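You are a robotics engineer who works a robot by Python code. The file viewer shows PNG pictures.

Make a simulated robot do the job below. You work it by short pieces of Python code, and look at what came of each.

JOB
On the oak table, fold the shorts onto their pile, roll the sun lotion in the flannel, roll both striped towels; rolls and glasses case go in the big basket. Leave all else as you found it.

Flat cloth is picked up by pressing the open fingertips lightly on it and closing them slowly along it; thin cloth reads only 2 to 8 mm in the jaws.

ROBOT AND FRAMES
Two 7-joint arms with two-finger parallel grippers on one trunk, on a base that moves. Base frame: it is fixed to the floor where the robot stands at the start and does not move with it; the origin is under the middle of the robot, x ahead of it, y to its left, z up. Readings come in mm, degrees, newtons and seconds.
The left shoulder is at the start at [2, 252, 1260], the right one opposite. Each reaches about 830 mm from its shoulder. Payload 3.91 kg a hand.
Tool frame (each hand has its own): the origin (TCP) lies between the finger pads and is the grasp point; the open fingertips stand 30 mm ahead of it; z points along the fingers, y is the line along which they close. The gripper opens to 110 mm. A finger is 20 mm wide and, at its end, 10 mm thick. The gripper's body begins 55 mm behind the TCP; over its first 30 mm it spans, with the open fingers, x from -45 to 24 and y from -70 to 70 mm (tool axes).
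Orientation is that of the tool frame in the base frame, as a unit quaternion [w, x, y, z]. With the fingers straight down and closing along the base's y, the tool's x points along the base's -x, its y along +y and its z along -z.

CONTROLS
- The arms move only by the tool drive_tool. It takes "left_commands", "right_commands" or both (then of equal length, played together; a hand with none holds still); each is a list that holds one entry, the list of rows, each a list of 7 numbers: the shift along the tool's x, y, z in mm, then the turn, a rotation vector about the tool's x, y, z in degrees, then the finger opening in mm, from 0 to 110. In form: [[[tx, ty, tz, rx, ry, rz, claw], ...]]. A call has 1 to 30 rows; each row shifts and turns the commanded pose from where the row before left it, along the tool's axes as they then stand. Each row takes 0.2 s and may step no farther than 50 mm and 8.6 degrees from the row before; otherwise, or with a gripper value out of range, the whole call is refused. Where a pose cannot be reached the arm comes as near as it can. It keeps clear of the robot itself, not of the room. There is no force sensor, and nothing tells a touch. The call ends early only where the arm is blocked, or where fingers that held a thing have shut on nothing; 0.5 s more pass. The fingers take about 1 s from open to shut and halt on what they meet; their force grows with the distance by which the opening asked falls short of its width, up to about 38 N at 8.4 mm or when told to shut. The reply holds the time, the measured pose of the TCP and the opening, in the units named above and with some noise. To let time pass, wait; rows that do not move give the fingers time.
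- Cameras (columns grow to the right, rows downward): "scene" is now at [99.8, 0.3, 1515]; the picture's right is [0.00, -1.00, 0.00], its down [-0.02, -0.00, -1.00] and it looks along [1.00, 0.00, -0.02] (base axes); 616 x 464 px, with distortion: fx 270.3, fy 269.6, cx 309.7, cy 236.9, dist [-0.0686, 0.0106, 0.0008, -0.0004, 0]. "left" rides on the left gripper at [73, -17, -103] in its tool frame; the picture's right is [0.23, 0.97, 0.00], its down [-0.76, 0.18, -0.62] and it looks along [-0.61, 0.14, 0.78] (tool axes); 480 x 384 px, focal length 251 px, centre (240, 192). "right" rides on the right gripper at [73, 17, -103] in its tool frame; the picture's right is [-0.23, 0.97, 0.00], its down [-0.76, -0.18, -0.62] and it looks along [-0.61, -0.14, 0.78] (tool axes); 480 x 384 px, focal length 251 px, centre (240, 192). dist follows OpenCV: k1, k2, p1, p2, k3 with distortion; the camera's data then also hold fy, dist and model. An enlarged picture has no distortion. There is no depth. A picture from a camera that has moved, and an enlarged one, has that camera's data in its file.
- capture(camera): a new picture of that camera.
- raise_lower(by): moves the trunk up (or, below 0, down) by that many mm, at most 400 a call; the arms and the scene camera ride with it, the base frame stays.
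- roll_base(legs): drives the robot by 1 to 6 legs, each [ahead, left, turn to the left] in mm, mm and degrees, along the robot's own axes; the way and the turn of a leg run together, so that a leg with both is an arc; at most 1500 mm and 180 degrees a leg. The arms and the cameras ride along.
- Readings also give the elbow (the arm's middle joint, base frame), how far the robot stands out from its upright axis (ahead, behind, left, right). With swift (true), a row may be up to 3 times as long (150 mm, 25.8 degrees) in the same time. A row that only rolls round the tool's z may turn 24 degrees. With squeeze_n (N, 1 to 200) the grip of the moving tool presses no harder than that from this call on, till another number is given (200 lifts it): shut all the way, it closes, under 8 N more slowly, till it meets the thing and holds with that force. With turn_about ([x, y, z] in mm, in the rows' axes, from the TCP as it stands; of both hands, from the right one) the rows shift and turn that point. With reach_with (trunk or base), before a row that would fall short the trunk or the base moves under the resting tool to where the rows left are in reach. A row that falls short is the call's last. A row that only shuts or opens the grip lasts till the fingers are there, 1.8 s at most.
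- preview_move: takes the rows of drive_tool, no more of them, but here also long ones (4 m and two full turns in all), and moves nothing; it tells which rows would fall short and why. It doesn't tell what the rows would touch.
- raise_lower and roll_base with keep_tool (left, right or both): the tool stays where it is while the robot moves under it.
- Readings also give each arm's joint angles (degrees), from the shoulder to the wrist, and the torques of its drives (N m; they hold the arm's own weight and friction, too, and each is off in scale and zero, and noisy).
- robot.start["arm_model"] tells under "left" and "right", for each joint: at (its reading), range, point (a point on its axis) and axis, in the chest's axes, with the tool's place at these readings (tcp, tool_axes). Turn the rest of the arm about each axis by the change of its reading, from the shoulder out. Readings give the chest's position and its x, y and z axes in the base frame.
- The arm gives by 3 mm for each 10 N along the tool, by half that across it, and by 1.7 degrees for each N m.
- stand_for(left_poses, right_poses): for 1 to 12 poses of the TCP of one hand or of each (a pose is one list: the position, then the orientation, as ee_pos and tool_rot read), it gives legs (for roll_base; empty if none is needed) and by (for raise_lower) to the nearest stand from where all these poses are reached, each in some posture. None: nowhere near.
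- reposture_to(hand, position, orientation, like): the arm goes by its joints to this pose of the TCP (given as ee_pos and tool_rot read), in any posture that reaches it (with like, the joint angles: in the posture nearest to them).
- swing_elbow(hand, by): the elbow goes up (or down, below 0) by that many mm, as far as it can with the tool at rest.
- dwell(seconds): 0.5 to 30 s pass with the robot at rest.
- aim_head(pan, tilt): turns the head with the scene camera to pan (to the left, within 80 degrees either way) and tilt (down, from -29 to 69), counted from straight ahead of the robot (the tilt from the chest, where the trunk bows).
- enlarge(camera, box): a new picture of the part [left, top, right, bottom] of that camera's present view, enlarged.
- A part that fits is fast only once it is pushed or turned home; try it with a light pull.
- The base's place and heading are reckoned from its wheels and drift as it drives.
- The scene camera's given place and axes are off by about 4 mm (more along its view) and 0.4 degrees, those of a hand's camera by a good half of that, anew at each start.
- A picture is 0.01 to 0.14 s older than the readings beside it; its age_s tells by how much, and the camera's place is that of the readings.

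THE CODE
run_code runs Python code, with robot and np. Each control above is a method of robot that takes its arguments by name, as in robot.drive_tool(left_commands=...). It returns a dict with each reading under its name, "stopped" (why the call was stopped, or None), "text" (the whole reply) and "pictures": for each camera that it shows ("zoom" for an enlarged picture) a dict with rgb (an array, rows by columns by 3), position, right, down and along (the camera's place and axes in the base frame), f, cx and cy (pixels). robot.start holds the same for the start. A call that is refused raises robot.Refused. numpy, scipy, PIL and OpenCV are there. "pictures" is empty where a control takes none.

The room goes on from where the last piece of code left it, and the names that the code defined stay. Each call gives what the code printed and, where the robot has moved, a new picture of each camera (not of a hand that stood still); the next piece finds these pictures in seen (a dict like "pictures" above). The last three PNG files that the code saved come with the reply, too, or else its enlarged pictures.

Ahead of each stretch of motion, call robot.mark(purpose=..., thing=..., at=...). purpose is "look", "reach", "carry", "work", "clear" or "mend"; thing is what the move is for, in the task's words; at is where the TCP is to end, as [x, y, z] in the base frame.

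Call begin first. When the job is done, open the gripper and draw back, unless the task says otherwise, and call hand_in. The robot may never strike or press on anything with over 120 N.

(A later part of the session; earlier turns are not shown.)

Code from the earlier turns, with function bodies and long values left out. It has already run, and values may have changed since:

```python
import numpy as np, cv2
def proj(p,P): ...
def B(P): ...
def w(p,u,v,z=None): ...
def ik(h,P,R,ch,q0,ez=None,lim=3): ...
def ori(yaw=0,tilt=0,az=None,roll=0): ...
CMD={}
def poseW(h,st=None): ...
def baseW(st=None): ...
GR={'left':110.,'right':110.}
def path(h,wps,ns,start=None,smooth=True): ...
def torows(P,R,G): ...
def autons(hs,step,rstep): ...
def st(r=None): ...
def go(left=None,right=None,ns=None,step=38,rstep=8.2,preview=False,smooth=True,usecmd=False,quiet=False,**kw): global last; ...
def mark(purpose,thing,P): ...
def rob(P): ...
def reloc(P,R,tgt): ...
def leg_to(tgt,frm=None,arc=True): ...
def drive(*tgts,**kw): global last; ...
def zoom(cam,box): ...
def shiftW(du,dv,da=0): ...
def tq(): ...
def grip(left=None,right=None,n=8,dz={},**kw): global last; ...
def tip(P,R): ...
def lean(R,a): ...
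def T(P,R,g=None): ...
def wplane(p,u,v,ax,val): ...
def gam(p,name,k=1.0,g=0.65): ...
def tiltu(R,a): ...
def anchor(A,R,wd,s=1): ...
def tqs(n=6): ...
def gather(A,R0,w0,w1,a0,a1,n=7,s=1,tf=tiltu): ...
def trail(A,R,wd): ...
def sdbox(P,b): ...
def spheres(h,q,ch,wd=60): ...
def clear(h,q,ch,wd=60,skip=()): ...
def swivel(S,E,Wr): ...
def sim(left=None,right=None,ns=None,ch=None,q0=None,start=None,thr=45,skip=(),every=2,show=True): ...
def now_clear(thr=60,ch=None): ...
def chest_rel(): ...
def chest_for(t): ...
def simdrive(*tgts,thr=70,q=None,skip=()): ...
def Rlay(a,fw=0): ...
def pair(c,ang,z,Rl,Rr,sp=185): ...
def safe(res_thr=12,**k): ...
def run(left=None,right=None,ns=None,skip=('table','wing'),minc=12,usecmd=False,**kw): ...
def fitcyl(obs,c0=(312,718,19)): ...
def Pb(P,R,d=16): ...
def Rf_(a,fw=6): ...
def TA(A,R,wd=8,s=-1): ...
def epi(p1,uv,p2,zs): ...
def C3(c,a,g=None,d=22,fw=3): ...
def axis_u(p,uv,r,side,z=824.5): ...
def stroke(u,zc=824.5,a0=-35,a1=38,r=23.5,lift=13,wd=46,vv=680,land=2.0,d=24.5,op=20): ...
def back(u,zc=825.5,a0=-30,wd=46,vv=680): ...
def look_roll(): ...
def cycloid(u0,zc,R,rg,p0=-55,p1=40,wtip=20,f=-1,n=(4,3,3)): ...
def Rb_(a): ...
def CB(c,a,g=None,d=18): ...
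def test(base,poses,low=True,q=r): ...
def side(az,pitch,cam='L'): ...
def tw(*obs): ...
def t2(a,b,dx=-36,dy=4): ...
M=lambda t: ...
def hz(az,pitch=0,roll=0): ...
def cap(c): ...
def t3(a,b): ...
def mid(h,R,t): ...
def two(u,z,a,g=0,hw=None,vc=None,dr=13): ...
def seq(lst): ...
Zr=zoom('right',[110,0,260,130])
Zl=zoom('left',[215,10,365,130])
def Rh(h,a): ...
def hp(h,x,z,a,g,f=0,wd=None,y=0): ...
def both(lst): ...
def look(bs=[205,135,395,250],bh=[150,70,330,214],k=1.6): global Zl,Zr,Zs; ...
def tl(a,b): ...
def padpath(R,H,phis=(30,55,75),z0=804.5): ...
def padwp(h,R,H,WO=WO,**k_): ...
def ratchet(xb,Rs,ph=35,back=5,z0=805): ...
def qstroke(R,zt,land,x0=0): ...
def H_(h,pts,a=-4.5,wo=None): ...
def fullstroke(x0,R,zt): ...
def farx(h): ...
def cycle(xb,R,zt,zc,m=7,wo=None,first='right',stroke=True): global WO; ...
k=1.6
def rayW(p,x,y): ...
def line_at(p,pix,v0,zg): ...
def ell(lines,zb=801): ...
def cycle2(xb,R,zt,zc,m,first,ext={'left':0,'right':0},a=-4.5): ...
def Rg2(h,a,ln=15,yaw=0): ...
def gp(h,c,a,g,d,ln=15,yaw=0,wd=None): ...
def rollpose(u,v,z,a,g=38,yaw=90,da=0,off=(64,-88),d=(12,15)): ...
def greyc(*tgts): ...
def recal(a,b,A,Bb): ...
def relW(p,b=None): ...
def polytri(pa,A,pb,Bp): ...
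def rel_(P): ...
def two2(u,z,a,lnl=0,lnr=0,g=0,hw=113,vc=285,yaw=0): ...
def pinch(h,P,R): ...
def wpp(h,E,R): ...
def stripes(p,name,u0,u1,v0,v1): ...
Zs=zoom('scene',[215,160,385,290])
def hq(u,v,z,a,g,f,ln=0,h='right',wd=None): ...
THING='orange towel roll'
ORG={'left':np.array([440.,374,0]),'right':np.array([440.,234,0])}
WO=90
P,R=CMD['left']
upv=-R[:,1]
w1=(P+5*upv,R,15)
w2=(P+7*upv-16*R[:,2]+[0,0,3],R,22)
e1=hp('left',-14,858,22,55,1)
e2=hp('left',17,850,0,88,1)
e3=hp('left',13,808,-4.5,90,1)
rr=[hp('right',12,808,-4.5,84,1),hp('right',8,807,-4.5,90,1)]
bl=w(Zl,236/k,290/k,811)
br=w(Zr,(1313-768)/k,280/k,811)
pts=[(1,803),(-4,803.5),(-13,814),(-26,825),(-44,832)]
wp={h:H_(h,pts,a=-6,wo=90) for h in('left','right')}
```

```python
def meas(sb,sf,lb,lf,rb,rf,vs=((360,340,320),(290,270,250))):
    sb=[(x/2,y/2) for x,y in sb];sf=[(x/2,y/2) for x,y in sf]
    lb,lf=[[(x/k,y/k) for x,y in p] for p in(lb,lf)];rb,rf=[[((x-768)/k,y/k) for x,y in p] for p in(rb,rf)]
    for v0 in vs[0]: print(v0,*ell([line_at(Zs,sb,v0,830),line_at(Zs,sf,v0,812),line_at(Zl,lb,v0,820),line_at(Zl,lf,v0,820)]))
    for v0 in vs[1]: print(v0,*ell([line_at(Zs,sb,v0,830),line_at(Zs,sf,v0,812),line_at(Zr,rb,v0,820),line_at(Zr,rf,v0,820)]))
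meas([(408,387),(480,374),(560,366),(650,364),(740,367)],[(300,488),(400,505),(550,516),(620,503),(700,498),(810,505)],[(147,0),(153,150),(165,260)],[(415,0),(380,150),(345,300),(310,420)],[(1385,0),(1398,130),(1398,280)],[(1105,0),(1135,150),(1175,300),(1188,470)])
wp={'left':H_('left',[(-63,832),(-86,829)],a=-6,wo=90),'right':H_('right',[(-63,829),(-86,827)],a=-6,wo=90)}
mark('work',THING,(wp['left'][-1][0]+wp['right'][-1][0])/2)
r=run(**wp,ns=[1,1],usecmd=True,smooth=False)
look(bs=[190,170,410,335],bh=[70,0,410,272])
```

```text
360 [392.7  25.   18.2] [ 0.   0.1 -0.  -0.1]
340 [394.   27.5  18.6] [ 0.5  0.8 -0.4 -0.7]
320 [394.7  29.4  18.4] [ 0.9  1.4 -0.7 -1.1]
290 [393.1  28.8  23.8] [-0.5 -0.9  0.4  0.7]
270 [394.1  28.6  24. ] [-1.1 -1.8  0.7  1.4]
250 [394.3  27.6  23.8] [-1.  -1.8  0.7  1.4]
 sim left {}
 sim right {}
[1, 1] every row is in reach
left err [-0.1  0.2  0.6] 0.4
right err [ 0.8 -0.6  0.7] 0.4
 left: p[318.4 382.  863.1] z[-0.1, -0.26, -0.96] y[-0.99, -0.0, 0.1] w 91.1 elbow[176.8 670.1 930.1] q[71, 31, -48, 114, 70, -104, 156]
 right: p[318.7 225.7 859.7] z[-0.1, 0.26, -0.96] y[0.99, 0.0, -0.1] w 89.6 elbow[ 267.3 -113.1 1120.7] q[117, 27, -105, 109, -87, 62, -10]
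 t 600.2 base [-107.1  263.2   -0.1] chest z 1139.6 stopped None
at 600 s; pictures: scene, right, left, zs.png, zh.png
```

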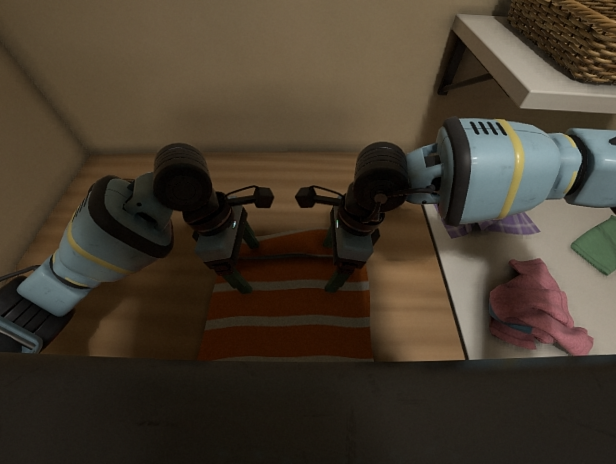

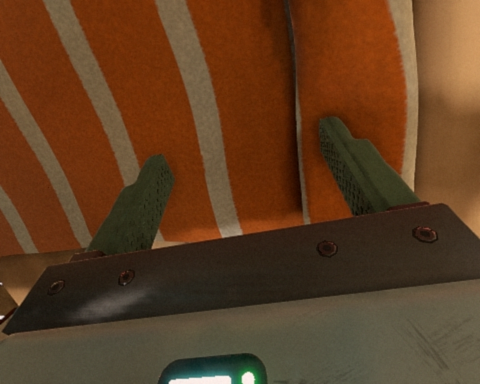

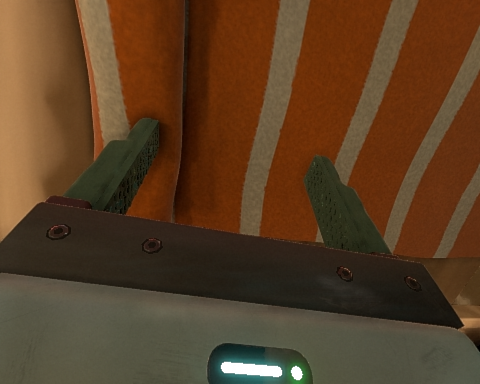

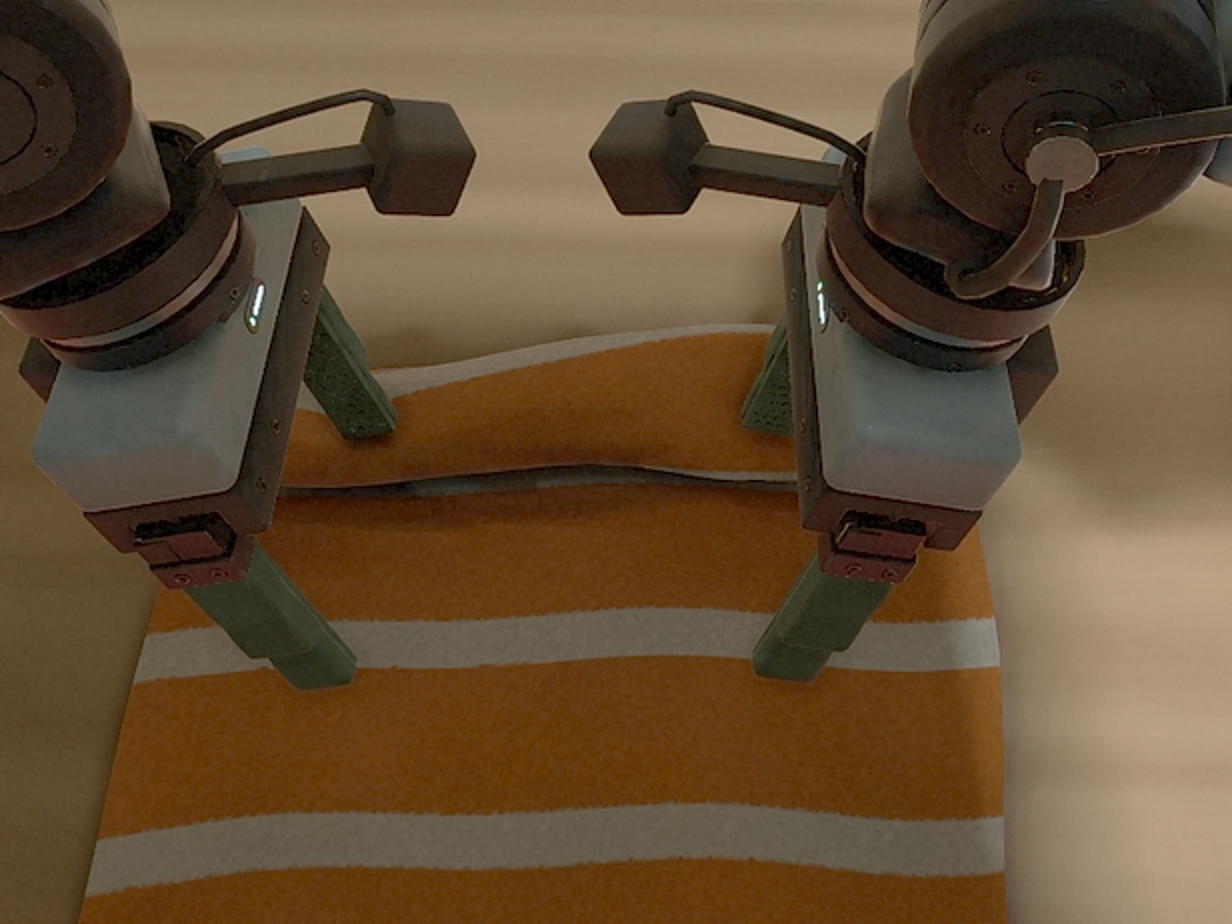

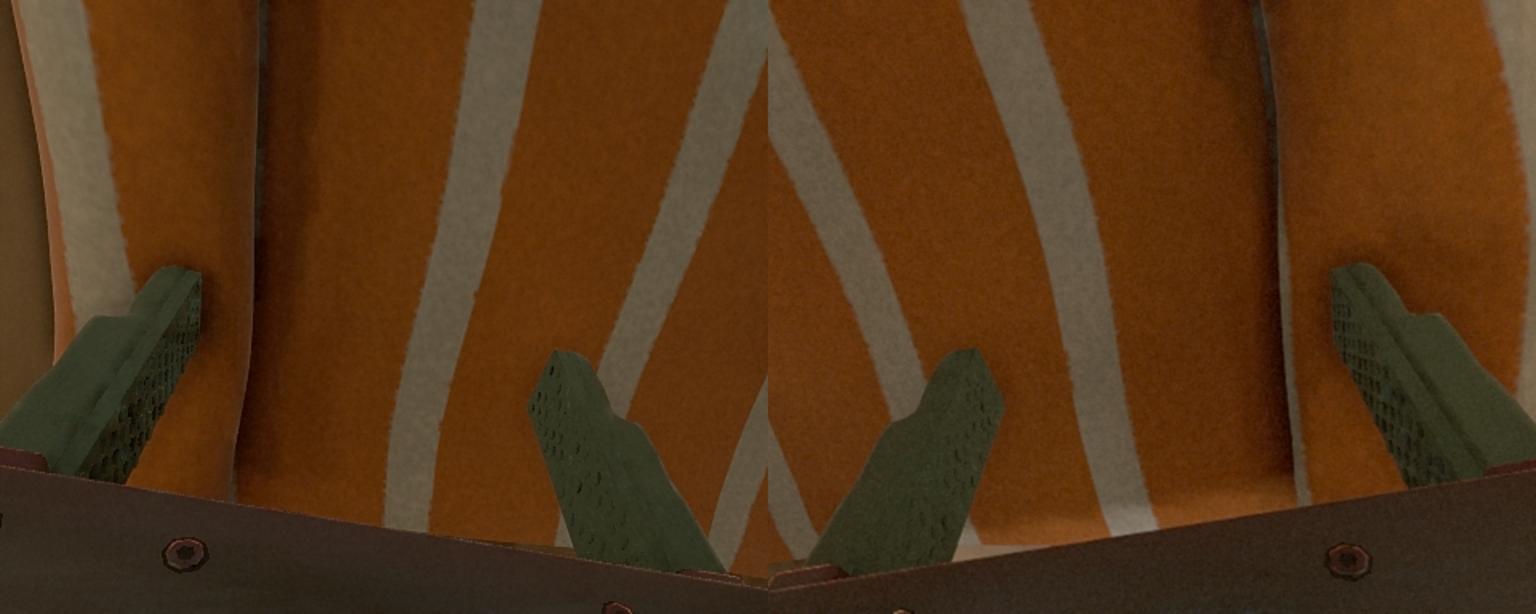

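```python
meas([(372,371),(460,362),(560,342),(650,328),(770,324)],[(285,487),(400,481),(500,471),(600,463),(700,477),(795,483)],[(14,0),(42,150),(54,280),(55,360)],[(258,0),(253,150),(253,300),(240,430)],[(1545,0),(1560,150),(1560,280)],[(1262,0),(1278,150),(1287,300),(1297,470)])
Rf_=cap('right');print('R back',[w(Rf_,x,y,815).round(1) for x,y in[(412,0),(417,60),(418,120),(417,190)]],'L back',w(Zl,54/k,280/k,818))
gam(Rf_,'/tmp/a.png',2.0,0.5)
```

```text
360 [376.7  23.5  18.5] [-0.6 -1.2  0.5  1. ]
340 [379.1  23.4  19. ] [-0.5 -1.   0.3  0.8]
320 [381.5  24.   20.8] [-0.3 -0.7  0.2  0.6]
290 [380.5  24.2  27.6] [-0.6 -2.1  0.3  1.6]
270 [380.7  26.1  28.4] [-0.1 -0.3  0.1  0.2]
250 [381.9  28.9  25.6] [ 0.2  0.4 -0.1 -0.3]
R back [array([412.1, 287.4, 815. ]), array([415.7, 260.4, 815. ]), array([417.8, 229.1, 815. ]), array([419.5, 184.9, 815. ])] L back [400.5 377.5 818. ]
at 600 s; pictures: a.png
```

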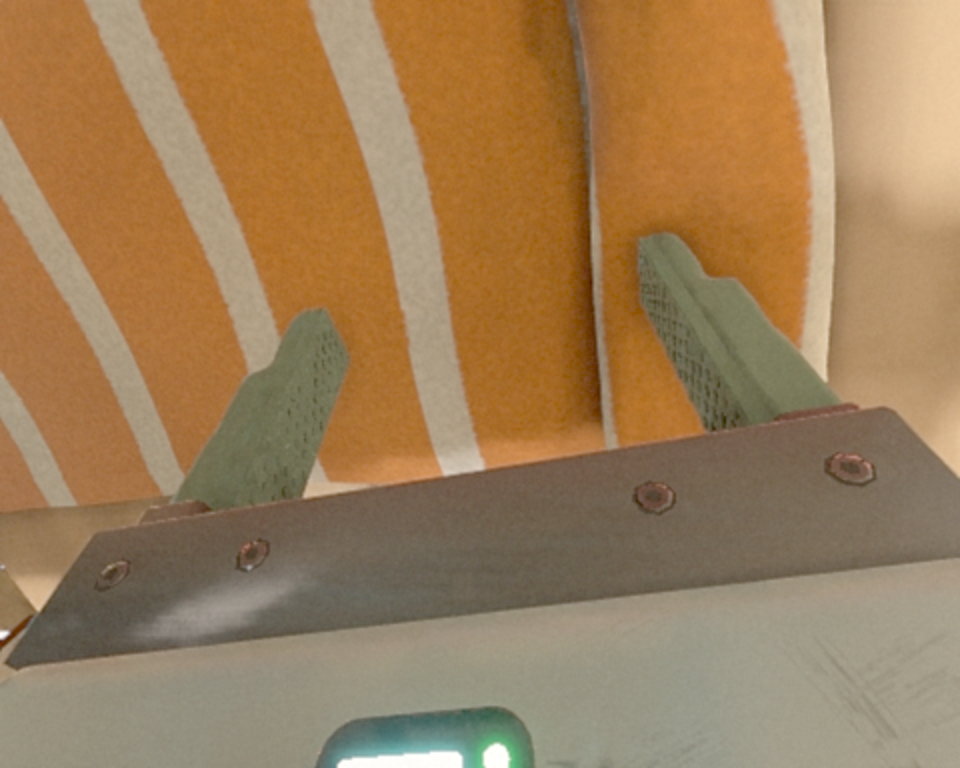

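```python
mark('work',THING,(poseW('left')[0]+poseW('right')[0])/2)
old={h:poseW(h)[0] for h in('left','right')}
r=drive((-222,263,0),keep_tool='both')
for h in('left','right'):
    print(h,poseW(h)[0]-old[h]);CMD[h]=poseW(h)
Lf_=cap('left');Rf_=cap('right')
gam({'rgb':np.hstack([Lf_['rgb'],Rf_['rgb']])},'/tmp/a.png',1.6,0.55)
def edge_scan(p,v0,z,u0,u1):
    """u at which the cloth (orange or white) gives way to the table, scanning away from me"""
    us=np.arange(u0,u1,0.5);uv=proj(p,np.array([B([u,v0,z]) for u in us])).astype(np.float32)
    c=cv2.remap(cv2.GaussianBlur(p['rgb'],(0,0),0.8),uv[None,:,0],uv[None,:,1],cv2.INTER_LINEAR)[0].astype(float)
    return us,c
for p,v0 in((Lf_,355),(Rf_,255)):
    us,c=edge_scan(p,v0,818,385,435);print([(round(u),round(x[2]/x[0],2),round(x[1]/x[0],2),int(x[0])) for u,x in zip(us[::6],c[::6])])
```

```text
legs [[-114.9, -0.3, 0.1]] took 3.2
 left: p[321.  381.5 862.3] z[-0.1, -0.26, -0.96] y[-0.99, -0.0, 0.1] w 91.1 elbow[112.5 622.2 961.9] q[81, 22, -49, 86, 68, -102, 140]
 right: p[321.  225.8 859.5] z[-0.1, 0.26, -0.96] y[0.99, -0.0, -0.11] w 89.6 elbow[ 168.5  -71.  1109. ] q[114, 20, -101, 80, -77, 68, -32]
 t 603.4 base [-221.4  265.1    0.1] chest z 1140.4 stopped None
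left [ 2.6 -0.5 -0.8]
right [ 2.3  0.1 -0.2]
[(385, np.float64(0.19), np.float64(0.51), 237), (388, np.float64(0.22), np.float64(0.53), 231), (391, np.float64(0.81), np.float64(0.92), 236), (394, np.float64(0.82), np.float64(0.92), 230), (397, np.float64(0.79), np.float64(0.92), 213), (400, np.float64(0.75), np.float64(0.89), 198), (403, np.float64(0.49), np.float64(0.69), 173), (406, np.float64(0.48), np.float64(0.73), 132), (409, np.float64(0.46), np.float64(0.72), 137), (412, np.float64(0.46), np.float64(0.72), 138), (415, np.float64(0.45), np.float64(0.71), 140), (418, np.float64(0.45), np.float64(0.71), 143), (421, np.float64(0.45), np.float64(0.72), 153), (424, np.float64(0.46), np.float64(0.73), 161), (427, np.float64(0.47), np.float64(0.74), 174), (430, np.float64(0.48), np.float64(0.74), 184), (433, np.float64(0.49), np.float64(0.75), 191)]
[(385, np.float64(0.2), np.float64(0.54), 255), (388, np.float64(0.2), np.float64(0.54), 253), (391, np.float64(0.2), np.float64(0.54), 255), (394, np.float64(0.18), np.float64(0.51), 246), (397, np.float64(0.16), np.float64(0.48), 215), (400, np.float64(0.16), np.float64(0.48), 200), (403, np.float64(0.14), np.float64(0.47), 174), (406, np.float64(0.09), np.float64(0.44), 138), (409, np.float64(0.13), np.float64(0.45), 130), (412, np.float64(0.62), np.float64(0.83), 154), (415, np.float64(0.63), np.float64(0.84), 175), (418, np.float64(0.46), np.float64(0.72), 155), (421, np.float64(0.46), np.float64(0.72), 175), (424, np.float64(0.49), np.float64(0.74), 199), (427, np.float64(0.49), np.float64(0.75), 208), (430, np.float64(0.49), np.float64(0.75), 219), (433, np.float64(0.5), np.float64(0.75), 230)]
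at 603 s; pictures: scene, a.png
```

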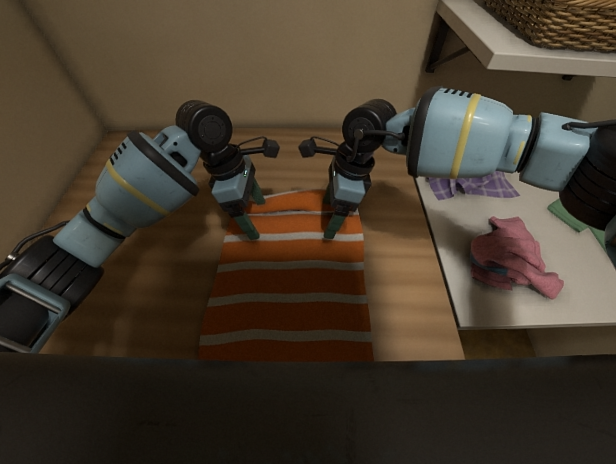

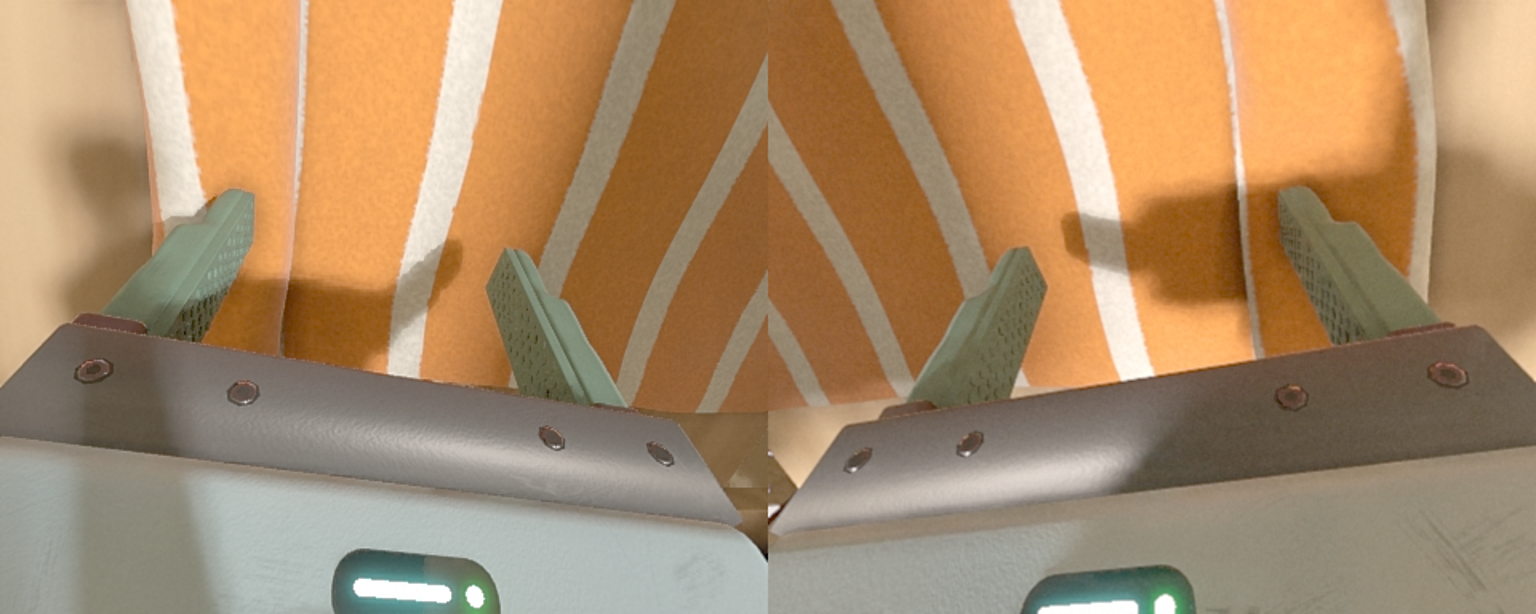

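```python
def cycle3(ub,paths,zc,m,first,z0={'left':805,'right':805},a=-5.5,wo=90,hold=-2):
    """ub: u of the roll's back at each hand; paths: (dx,z) of the far pad from that back"""
    global WO
    WO=wo;pts={}
    for h in('left','right'):
        x,z=farx(h);xb=ub[h]-ORG[h][0];hop=[(x+4,zc),(xb+m[h]+2,zc-2),(xb+m[h],z0[h])]
        pts[h]=hop+[(xb+hold,z0[h])]*3 if h==first else [(x,z)]*3+hop
        pts[h]+=[(xb+dx,z_) for dx,z_ in paths[h]]
    wp={h:H_(h,pts[h],a=a,wo=wo) for h in pts}
    mark('work',THING,(wp['left'][-1][0]+wp['right'][-1][0])/2)
    return run(**wp,ns=[1,2,2,1,2,2]+[1]*len(paths['left']),usecmd=True,smooth=False)
r=cycle3({'left':401,'right':418},{'left':[(3,805),(-7,811),(-20,821),(-36,828),(-52,829),(-70,828)],'right':[(-8,809),(-19,817),(-32,823),(-49,826),(-68,825),(-88,822)]},858,{'left':13,'right':11},'right')
look(bs=[200,140,400,290],bh=[50,0,430,304])
```

```text
sim left {}
 sim right {}
[1, 2, 2, 1, 2, 2, 1, 1, 1, 1, 1, 1] every row is in reach
left err [-0.3  0.1  0.5] 0.4
right err [-0.  -0.2  0.5] 0.3
 left: p[288.7 381.9 861.7] z[-0.09, -0.26, -0.96] y[-1.0, -0.0, 0.09] w 91.1 elbow[ 99.5 645.8 959.9] q[80, 27, -52, 95, 71, -100, 145]
 right: p[287.9 226.  854.2] z[-0.09, 0.26, -0.96] y[1.0, -0.0, -0.09] w 89.6 elbow[ 163.   -87.2 1110. ] q[115, 22, -103, 89, -81, 65, -25]
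 t 607.1 base [-221.6  265.1    0.1] chest z 1140.2 stopped None
at 607 s; pictures: scene, right, left, zs.png, zh.png
```

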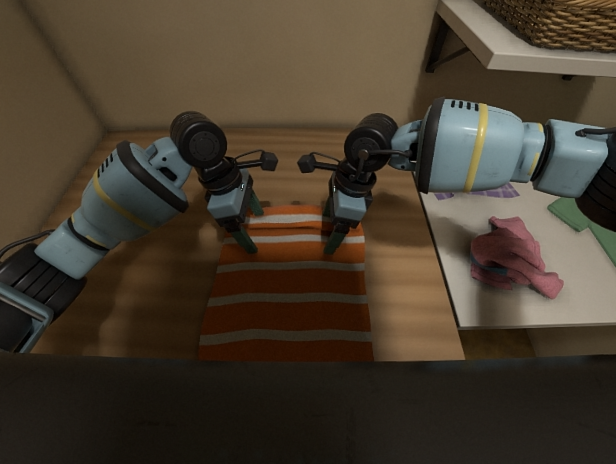

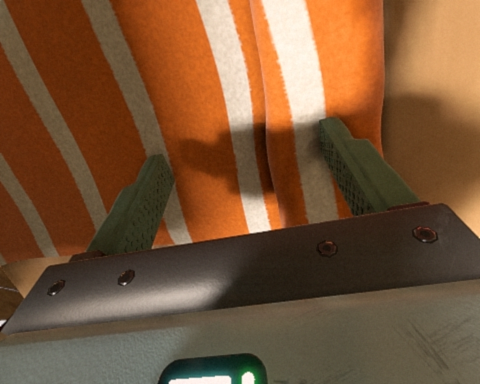

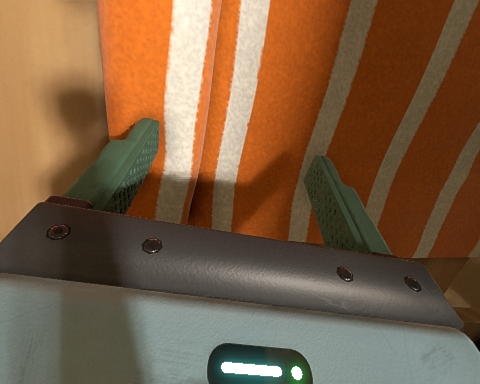

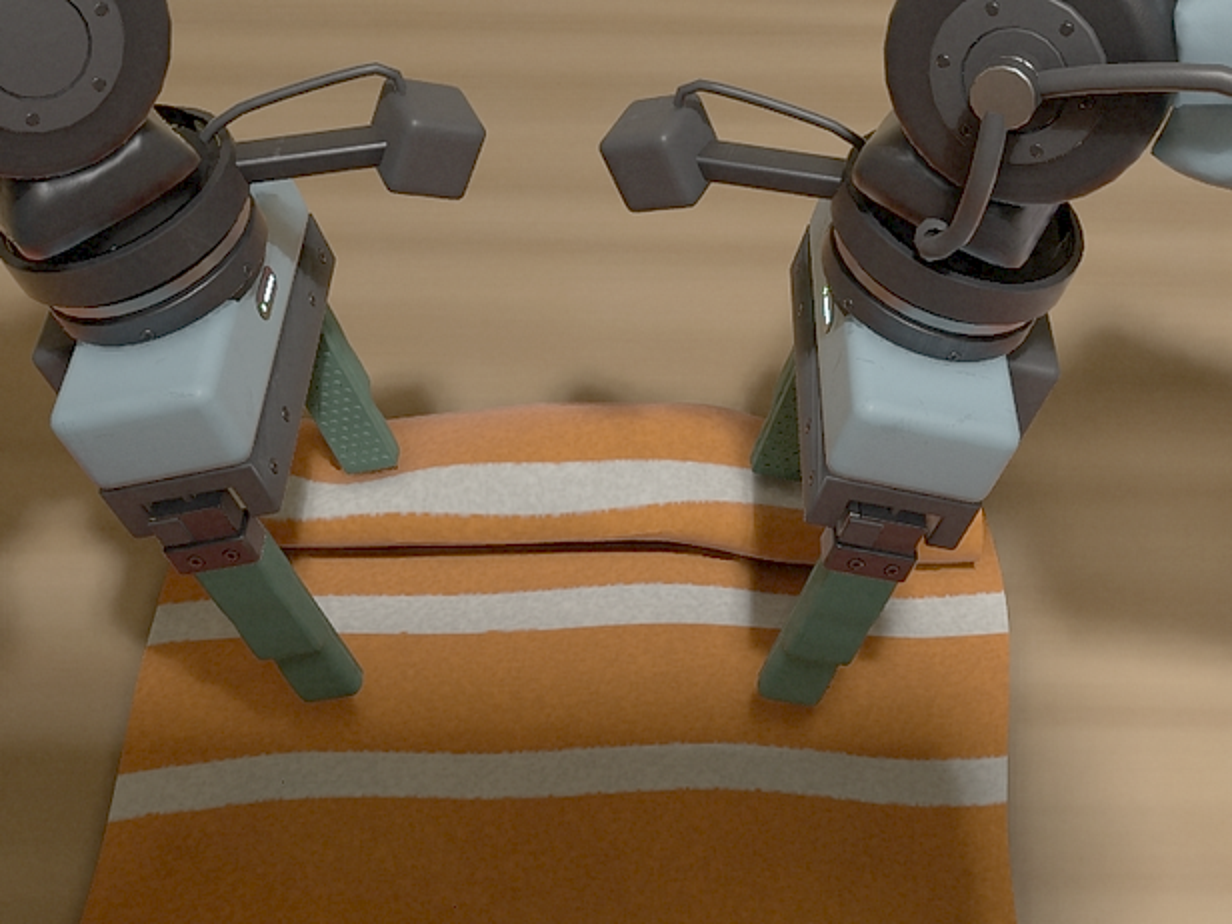

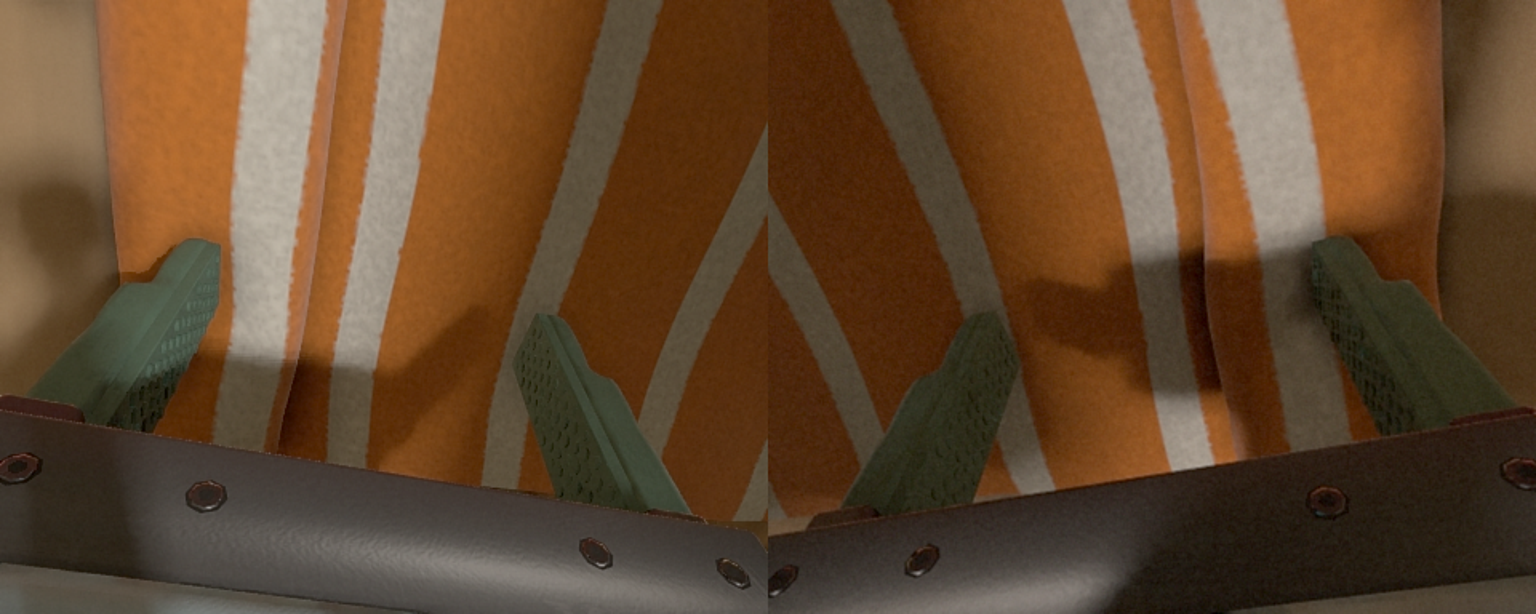

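```python
meas([(400,417),(480,409),(560,403),(650,403),(750,416)],[(285,549),(400,547),(500,543),(650,540),(740,555),(815,565)],[(98,0),(107,150),(120,275)],[(347,0),(328,150),(305,300),(278,450)],[(1440,0),(1444,150),(1438,300)],[(1172,0),(1196,150),(1207,300),(1232,450)])
print('back',w(Zl,119/k,265/k,818),w(Zr,(1438-768)/k,270/k,816),'front',w(Zl,310/k,270/k,818),w(Zr,(1205-768)/k,270/k,816))
print('stripe',w(Zs,560/2,592/2,805),w(Zs,560/2,750/2,805),'sides',w(Zs,148/2,643/2,805),w(Zs,1008/2,632/2,805))
```

```text
360 [336.   26.8  20.7] [-0.5 -1.1  0.3  0.8]
340 [337.   27.3  21.6] [-0.5 -1.2  0.3  0.9]
320 [338.   27.6  22.1] [-0.4 -1.   0.3  0.8]
290 [335.1  26.6  26. ] [-0.8 -2.3  0.4  1.6]
270 [335.2  27.1  25.2] [-0.9 -2.4  0.5  1.7]
250 [334.5  29.1  22.2] [-0.9 -1.8  0.6  1.4]
back [362.5 380.1 818. ] [366.2 226.7 816. ] front [307.9 370.7 818. ] [302.3 239.2 816. ]
stripe [298.5 306.7 805. ] [233.8 304.1 805. ] sides [276.6 451.3 805. ] [281.4 147.1 805. ]
at 607 s; pictures: none, as the robot has not moved
```

```python
pa={'left':[(0,805),(-12,815),(-26,825),(-44,831),(-67,832),(-96,829)],'right':[(-4,806),(-15,815),(-29,824),(-47,829),(-70,829),(-99,826)]}
r=cycle3({'left':361,'right':365},pa,864,{'left':13,'right':11},'right',wo=92)
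look(bs=[200,160,400,310],bh=[50,0,430,304])
```

```text
sim left {'pile': (41, 'elbow', 16)}
 sim right {}
[1, 2, 2, 1, 2, 2, 1, 1, 1, 1, 1, 1] every row is in reach
left err [-0.9  0.   0.1] 0.4
right err [-0.8 -0.6 -0.1] 0.4
 left: p[221.1 381.8 862.4] z[-0.09, -0.26, -0.96] y[-1.0, -0.0, 0.09] w 91.1 elbow[ 71.6 670.7 941. ] q[74, 31, -51, 111, 71, -101, 155]
 right: p[222.2 225.6 857.7] z[-0.09, 0.26, -0.96] y[1.0, -0.0, -0.09] w 92.5 elbow[ 155.9 -109.4 1120.8] q[117, 26, -105, 105, -86, 62, -13]
 t 610.7 base [-221.6  265.1    0.1] chest z 1140.3 stopped None
at 611 s; pictures: scene, right, left, zs.png, zh.png
```

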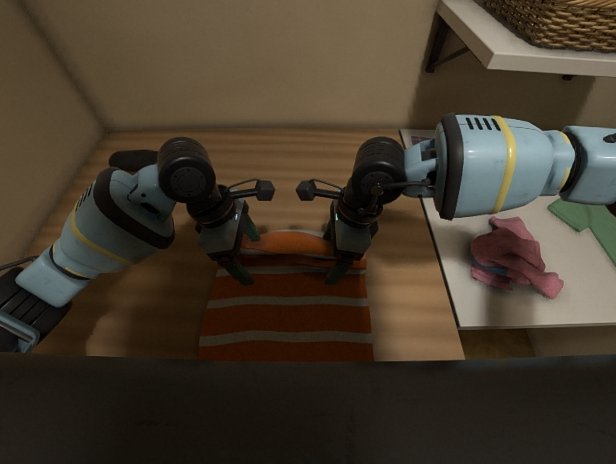

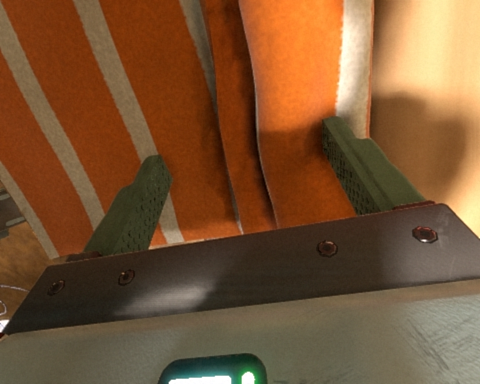

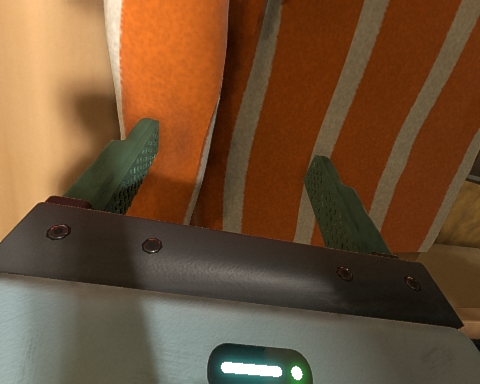

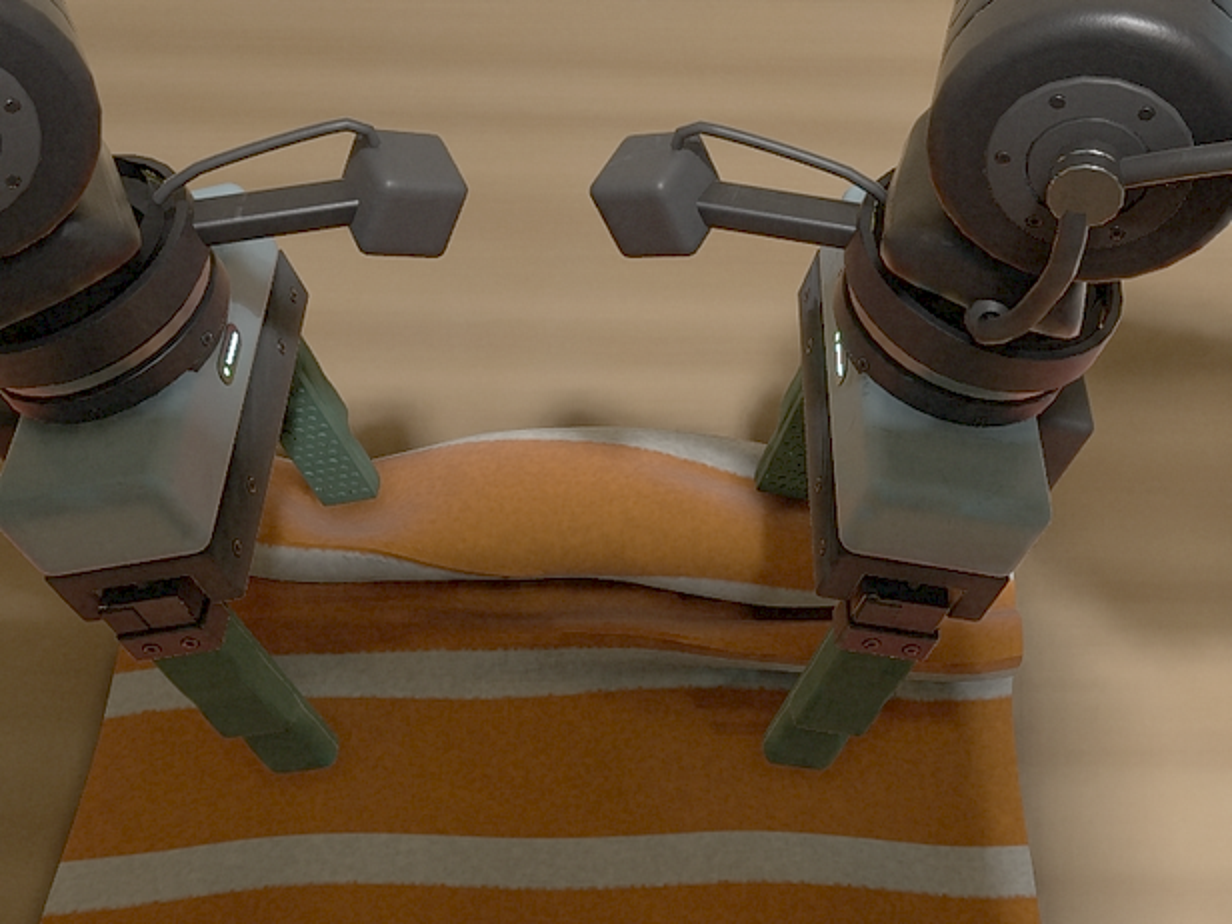

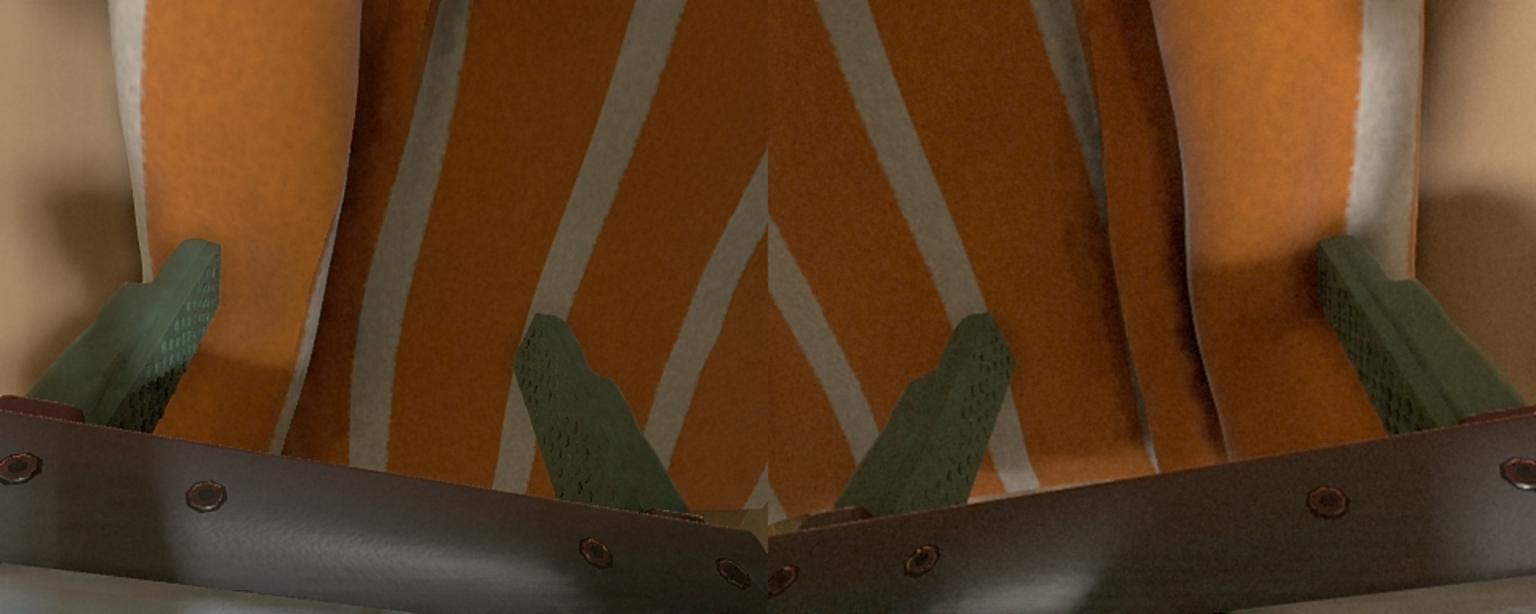

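```python
meas([(378,460),(450,440),(560,428),(650,430),(750,441)],[(250,577),(400,580),(500,578),(620,580),(740,603),(830,607)],[(108,0),(130,150),(143,275)],[(361,0),(350,150),(320,300),(284,450)],[(1424,0),(1420,150),(1414,275)],[(1152,0),(1182,150),(1190,300),(1228,460)])
print('back',w(Zl,142/k,265/k,820),w(Zr,(1415-768)/k,265/k,818),'front',w(Zl,326/k,270/k,820),w(Zr,(1189-768)/k,270/k,818),'ridge',w(Zr,(1115-768)/k,270/k,815))
Lf_=seen['left'];Rf_=seen['right'];print('tail',w(Rf_,55,259,803),w(Lf_,432,252,803))
```

```text
360 [264.   24.4  23.3] [-1.9 -3.8  1.3  3. ]
340 [264.9  25.6  26.9] [-1.5 -3.4  1.   2.6]
320 [267.3  27.   25.9] [-1.4 -2.8  0.9  2.2]
290 [266.5  26.9  27.9] [-1.2 -2.5  0.8  1.9]
270 [265.9  27.6  26.3] [-0.6 -1.1  0.4  0.9]
250 [264.3  29.3  24. ] [-0.4 -0.7  0.3  0.6]
back [289.1 378.1 820. ] [295.5 228.2 818. ] front [236.3 369.1 820. ] [232.2 239.3 818. ] ridge [208.8 243.2 815. ]
tail [  5.1 152.7 803. ] [ -7.9 447.1 803. ]
at 611 s; pictures: none, as the robot has not moved
```

```python
cL=np.array([263.,372,828]);cR=np.array([264.,234,826])
def togrip(h,c,a,g0=88,g1=40,d0=4,d1=10):
    P0,R0=CMD[h];P1,R1,_=gp(h,c,a,g0,d0);P2,_,_=gp(h,c,a,g1,d1)
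    return [(P0+[6,0,36],mid(h,R1,.5),GR[h]),(P1+[2,0,56],R1,g0),(P1,R1,g0),(P2,R1,g1)]
gr=togrip('right',cR,-18);gl=togrip('left',cL,-18)
sl=[(CMD['left'][0],CMD['left'][1],GR['left'])]
mark('reach',THING,(gr[-1][0]+gl[-1][0])/2)
r=run(left=sl*4+gl,right=gr+[gr[-1]]*4,ns=[1,1,2,3,1,1,2,3],usecmd=True,smooth=False)
look(bs=[200,160,400,310],bh=[50,0,430,304])
```

```text
sim left {'pile': (39, 'elbow', 7)}
 sim right {}
[1, 1, 2, 3, 1, 1, 2, 3] every row is in reach
left err [-0.7  0.1  0. ] 0.1
right err [-0.2 -0.4  0.1] 0.2
 left: p[268.3 377.3 846.4] z[-0.3, -0.26, -0.92] y[-0.95, 0.0, 0.31] w 40.0 elbow[113.4 648.3 983.9] q[86, 28, -62, 88, 85, -98, 147]
 right: p[269.7 228.4 844.5] z[-0.3, 0.26, -0.92] y[0.95, -0.0, -0.31] w 39.7 elbow[ 165.5  -73.  1091. ] q[111, 20, -100, 82, -70, 72, -31]
 t 613.9 base [-221.6  265.1    0.1] chest z 1140.8 stopped None
at 614 s; pictures: scene, right, left, zs.png, zh.png
```

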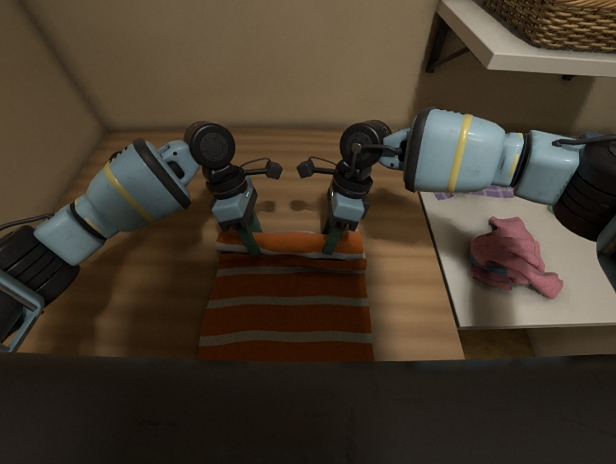

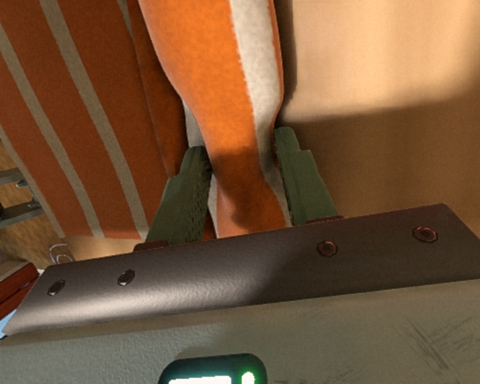

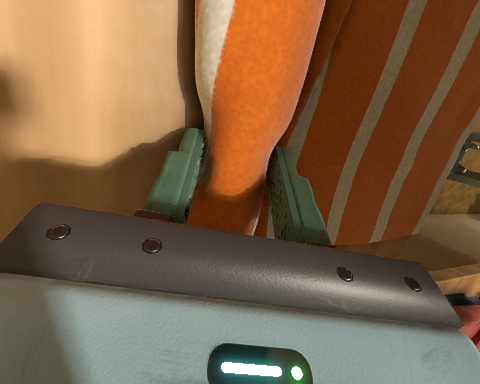

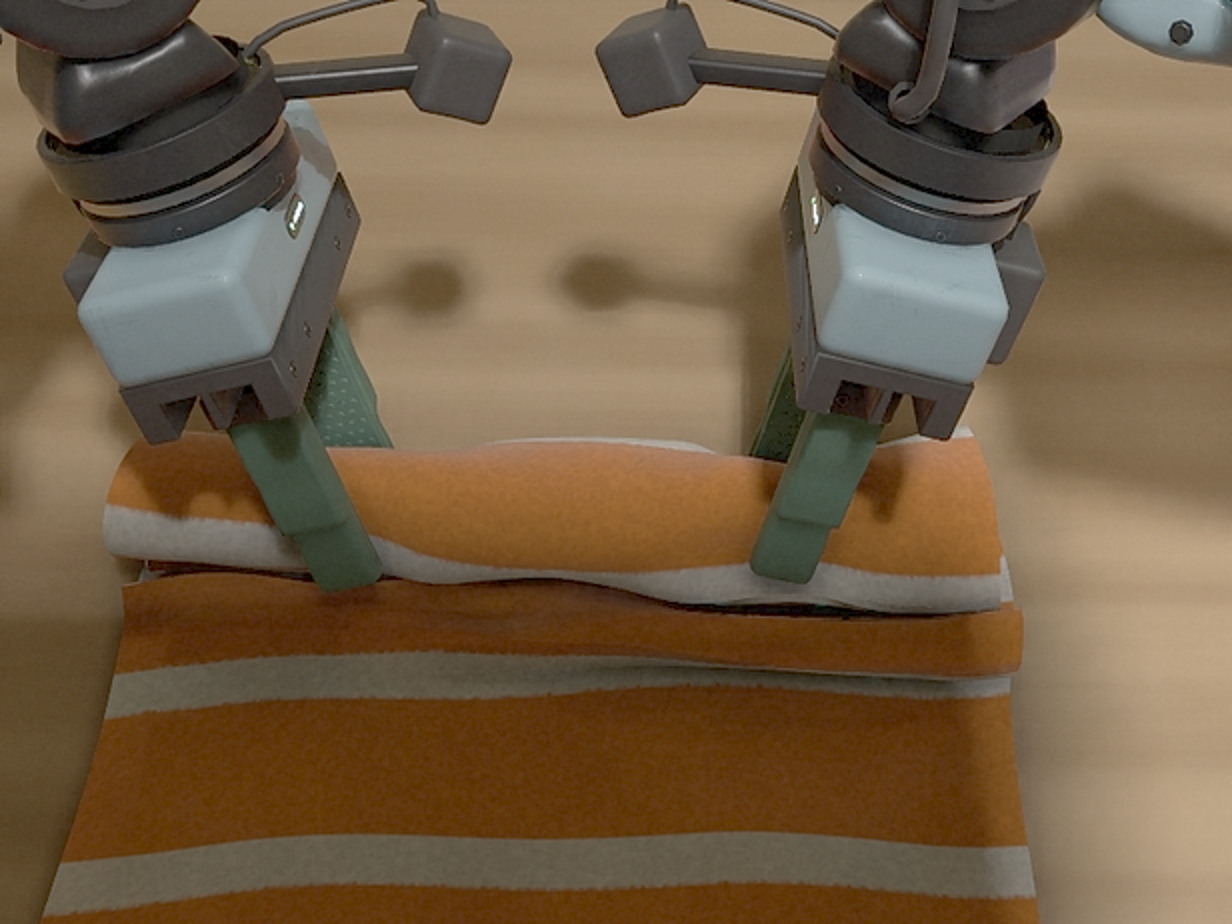

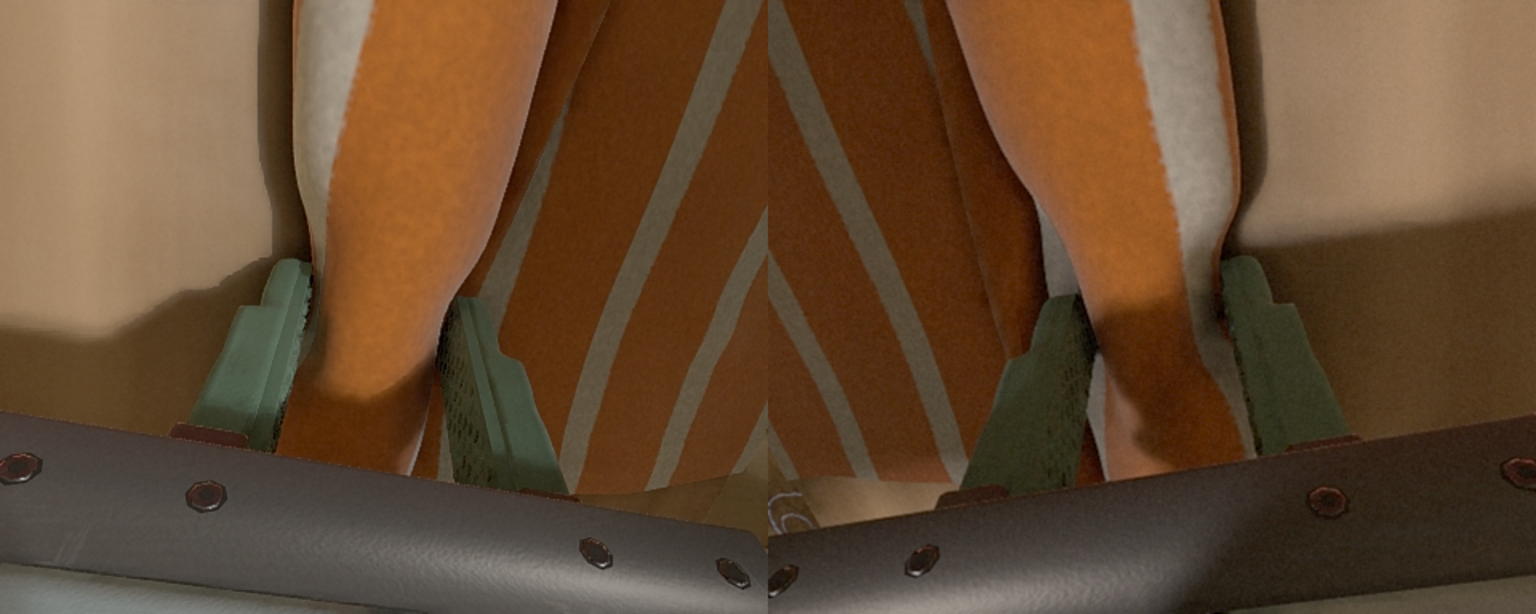

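```python
wp={h:[gp(h,(u,c[1],z+dz),a,34,10) for u,z,a in[(275,828,-14),(320,831,0),(372,835,20),(420,838,40)]] for h,c,dz in(('left',cL,0),('right',cR,-1.5))}
mark('work',THING,(wp['left'][-1][0]+wp['right'][-1][0])/2)
r=run(**wp,ns=[2,2,3,3],usecmd=True)
look(bs=[190,130,410,295],bh=[50,0,430,304])
```

```text
sim left {}
 sim right {}
[2, 2, 3, 3] every row is in reach
left err [-0.6 -0.8  0.3] 0.3
right err [-0.2 -0.7  0.1] 0.2
 left: p[407.  376.3 853.1] z[0.62, -0.26, -0.74] y[-0.77, 0.0, -0.64] w 34.2 elbow[ 96.8 665.7 973. ] q[83, 31, -66, 95, 37, -62, 145]
 right: p[407.4 228.1 851.4] z[0.62, 0.26, -0.74] y[0.77, -0.0, 0.64] w 33.6 elbow[ 164.8  -79.2 1106.9] q[115, 21, -111, 90, -137, 46, 0]
 t 616.3 base [-221.6  265.1    0.1] chest z 1140.9 stopped None
at 616 s; pictures: scene, right, left, zs.png, zh.png
```

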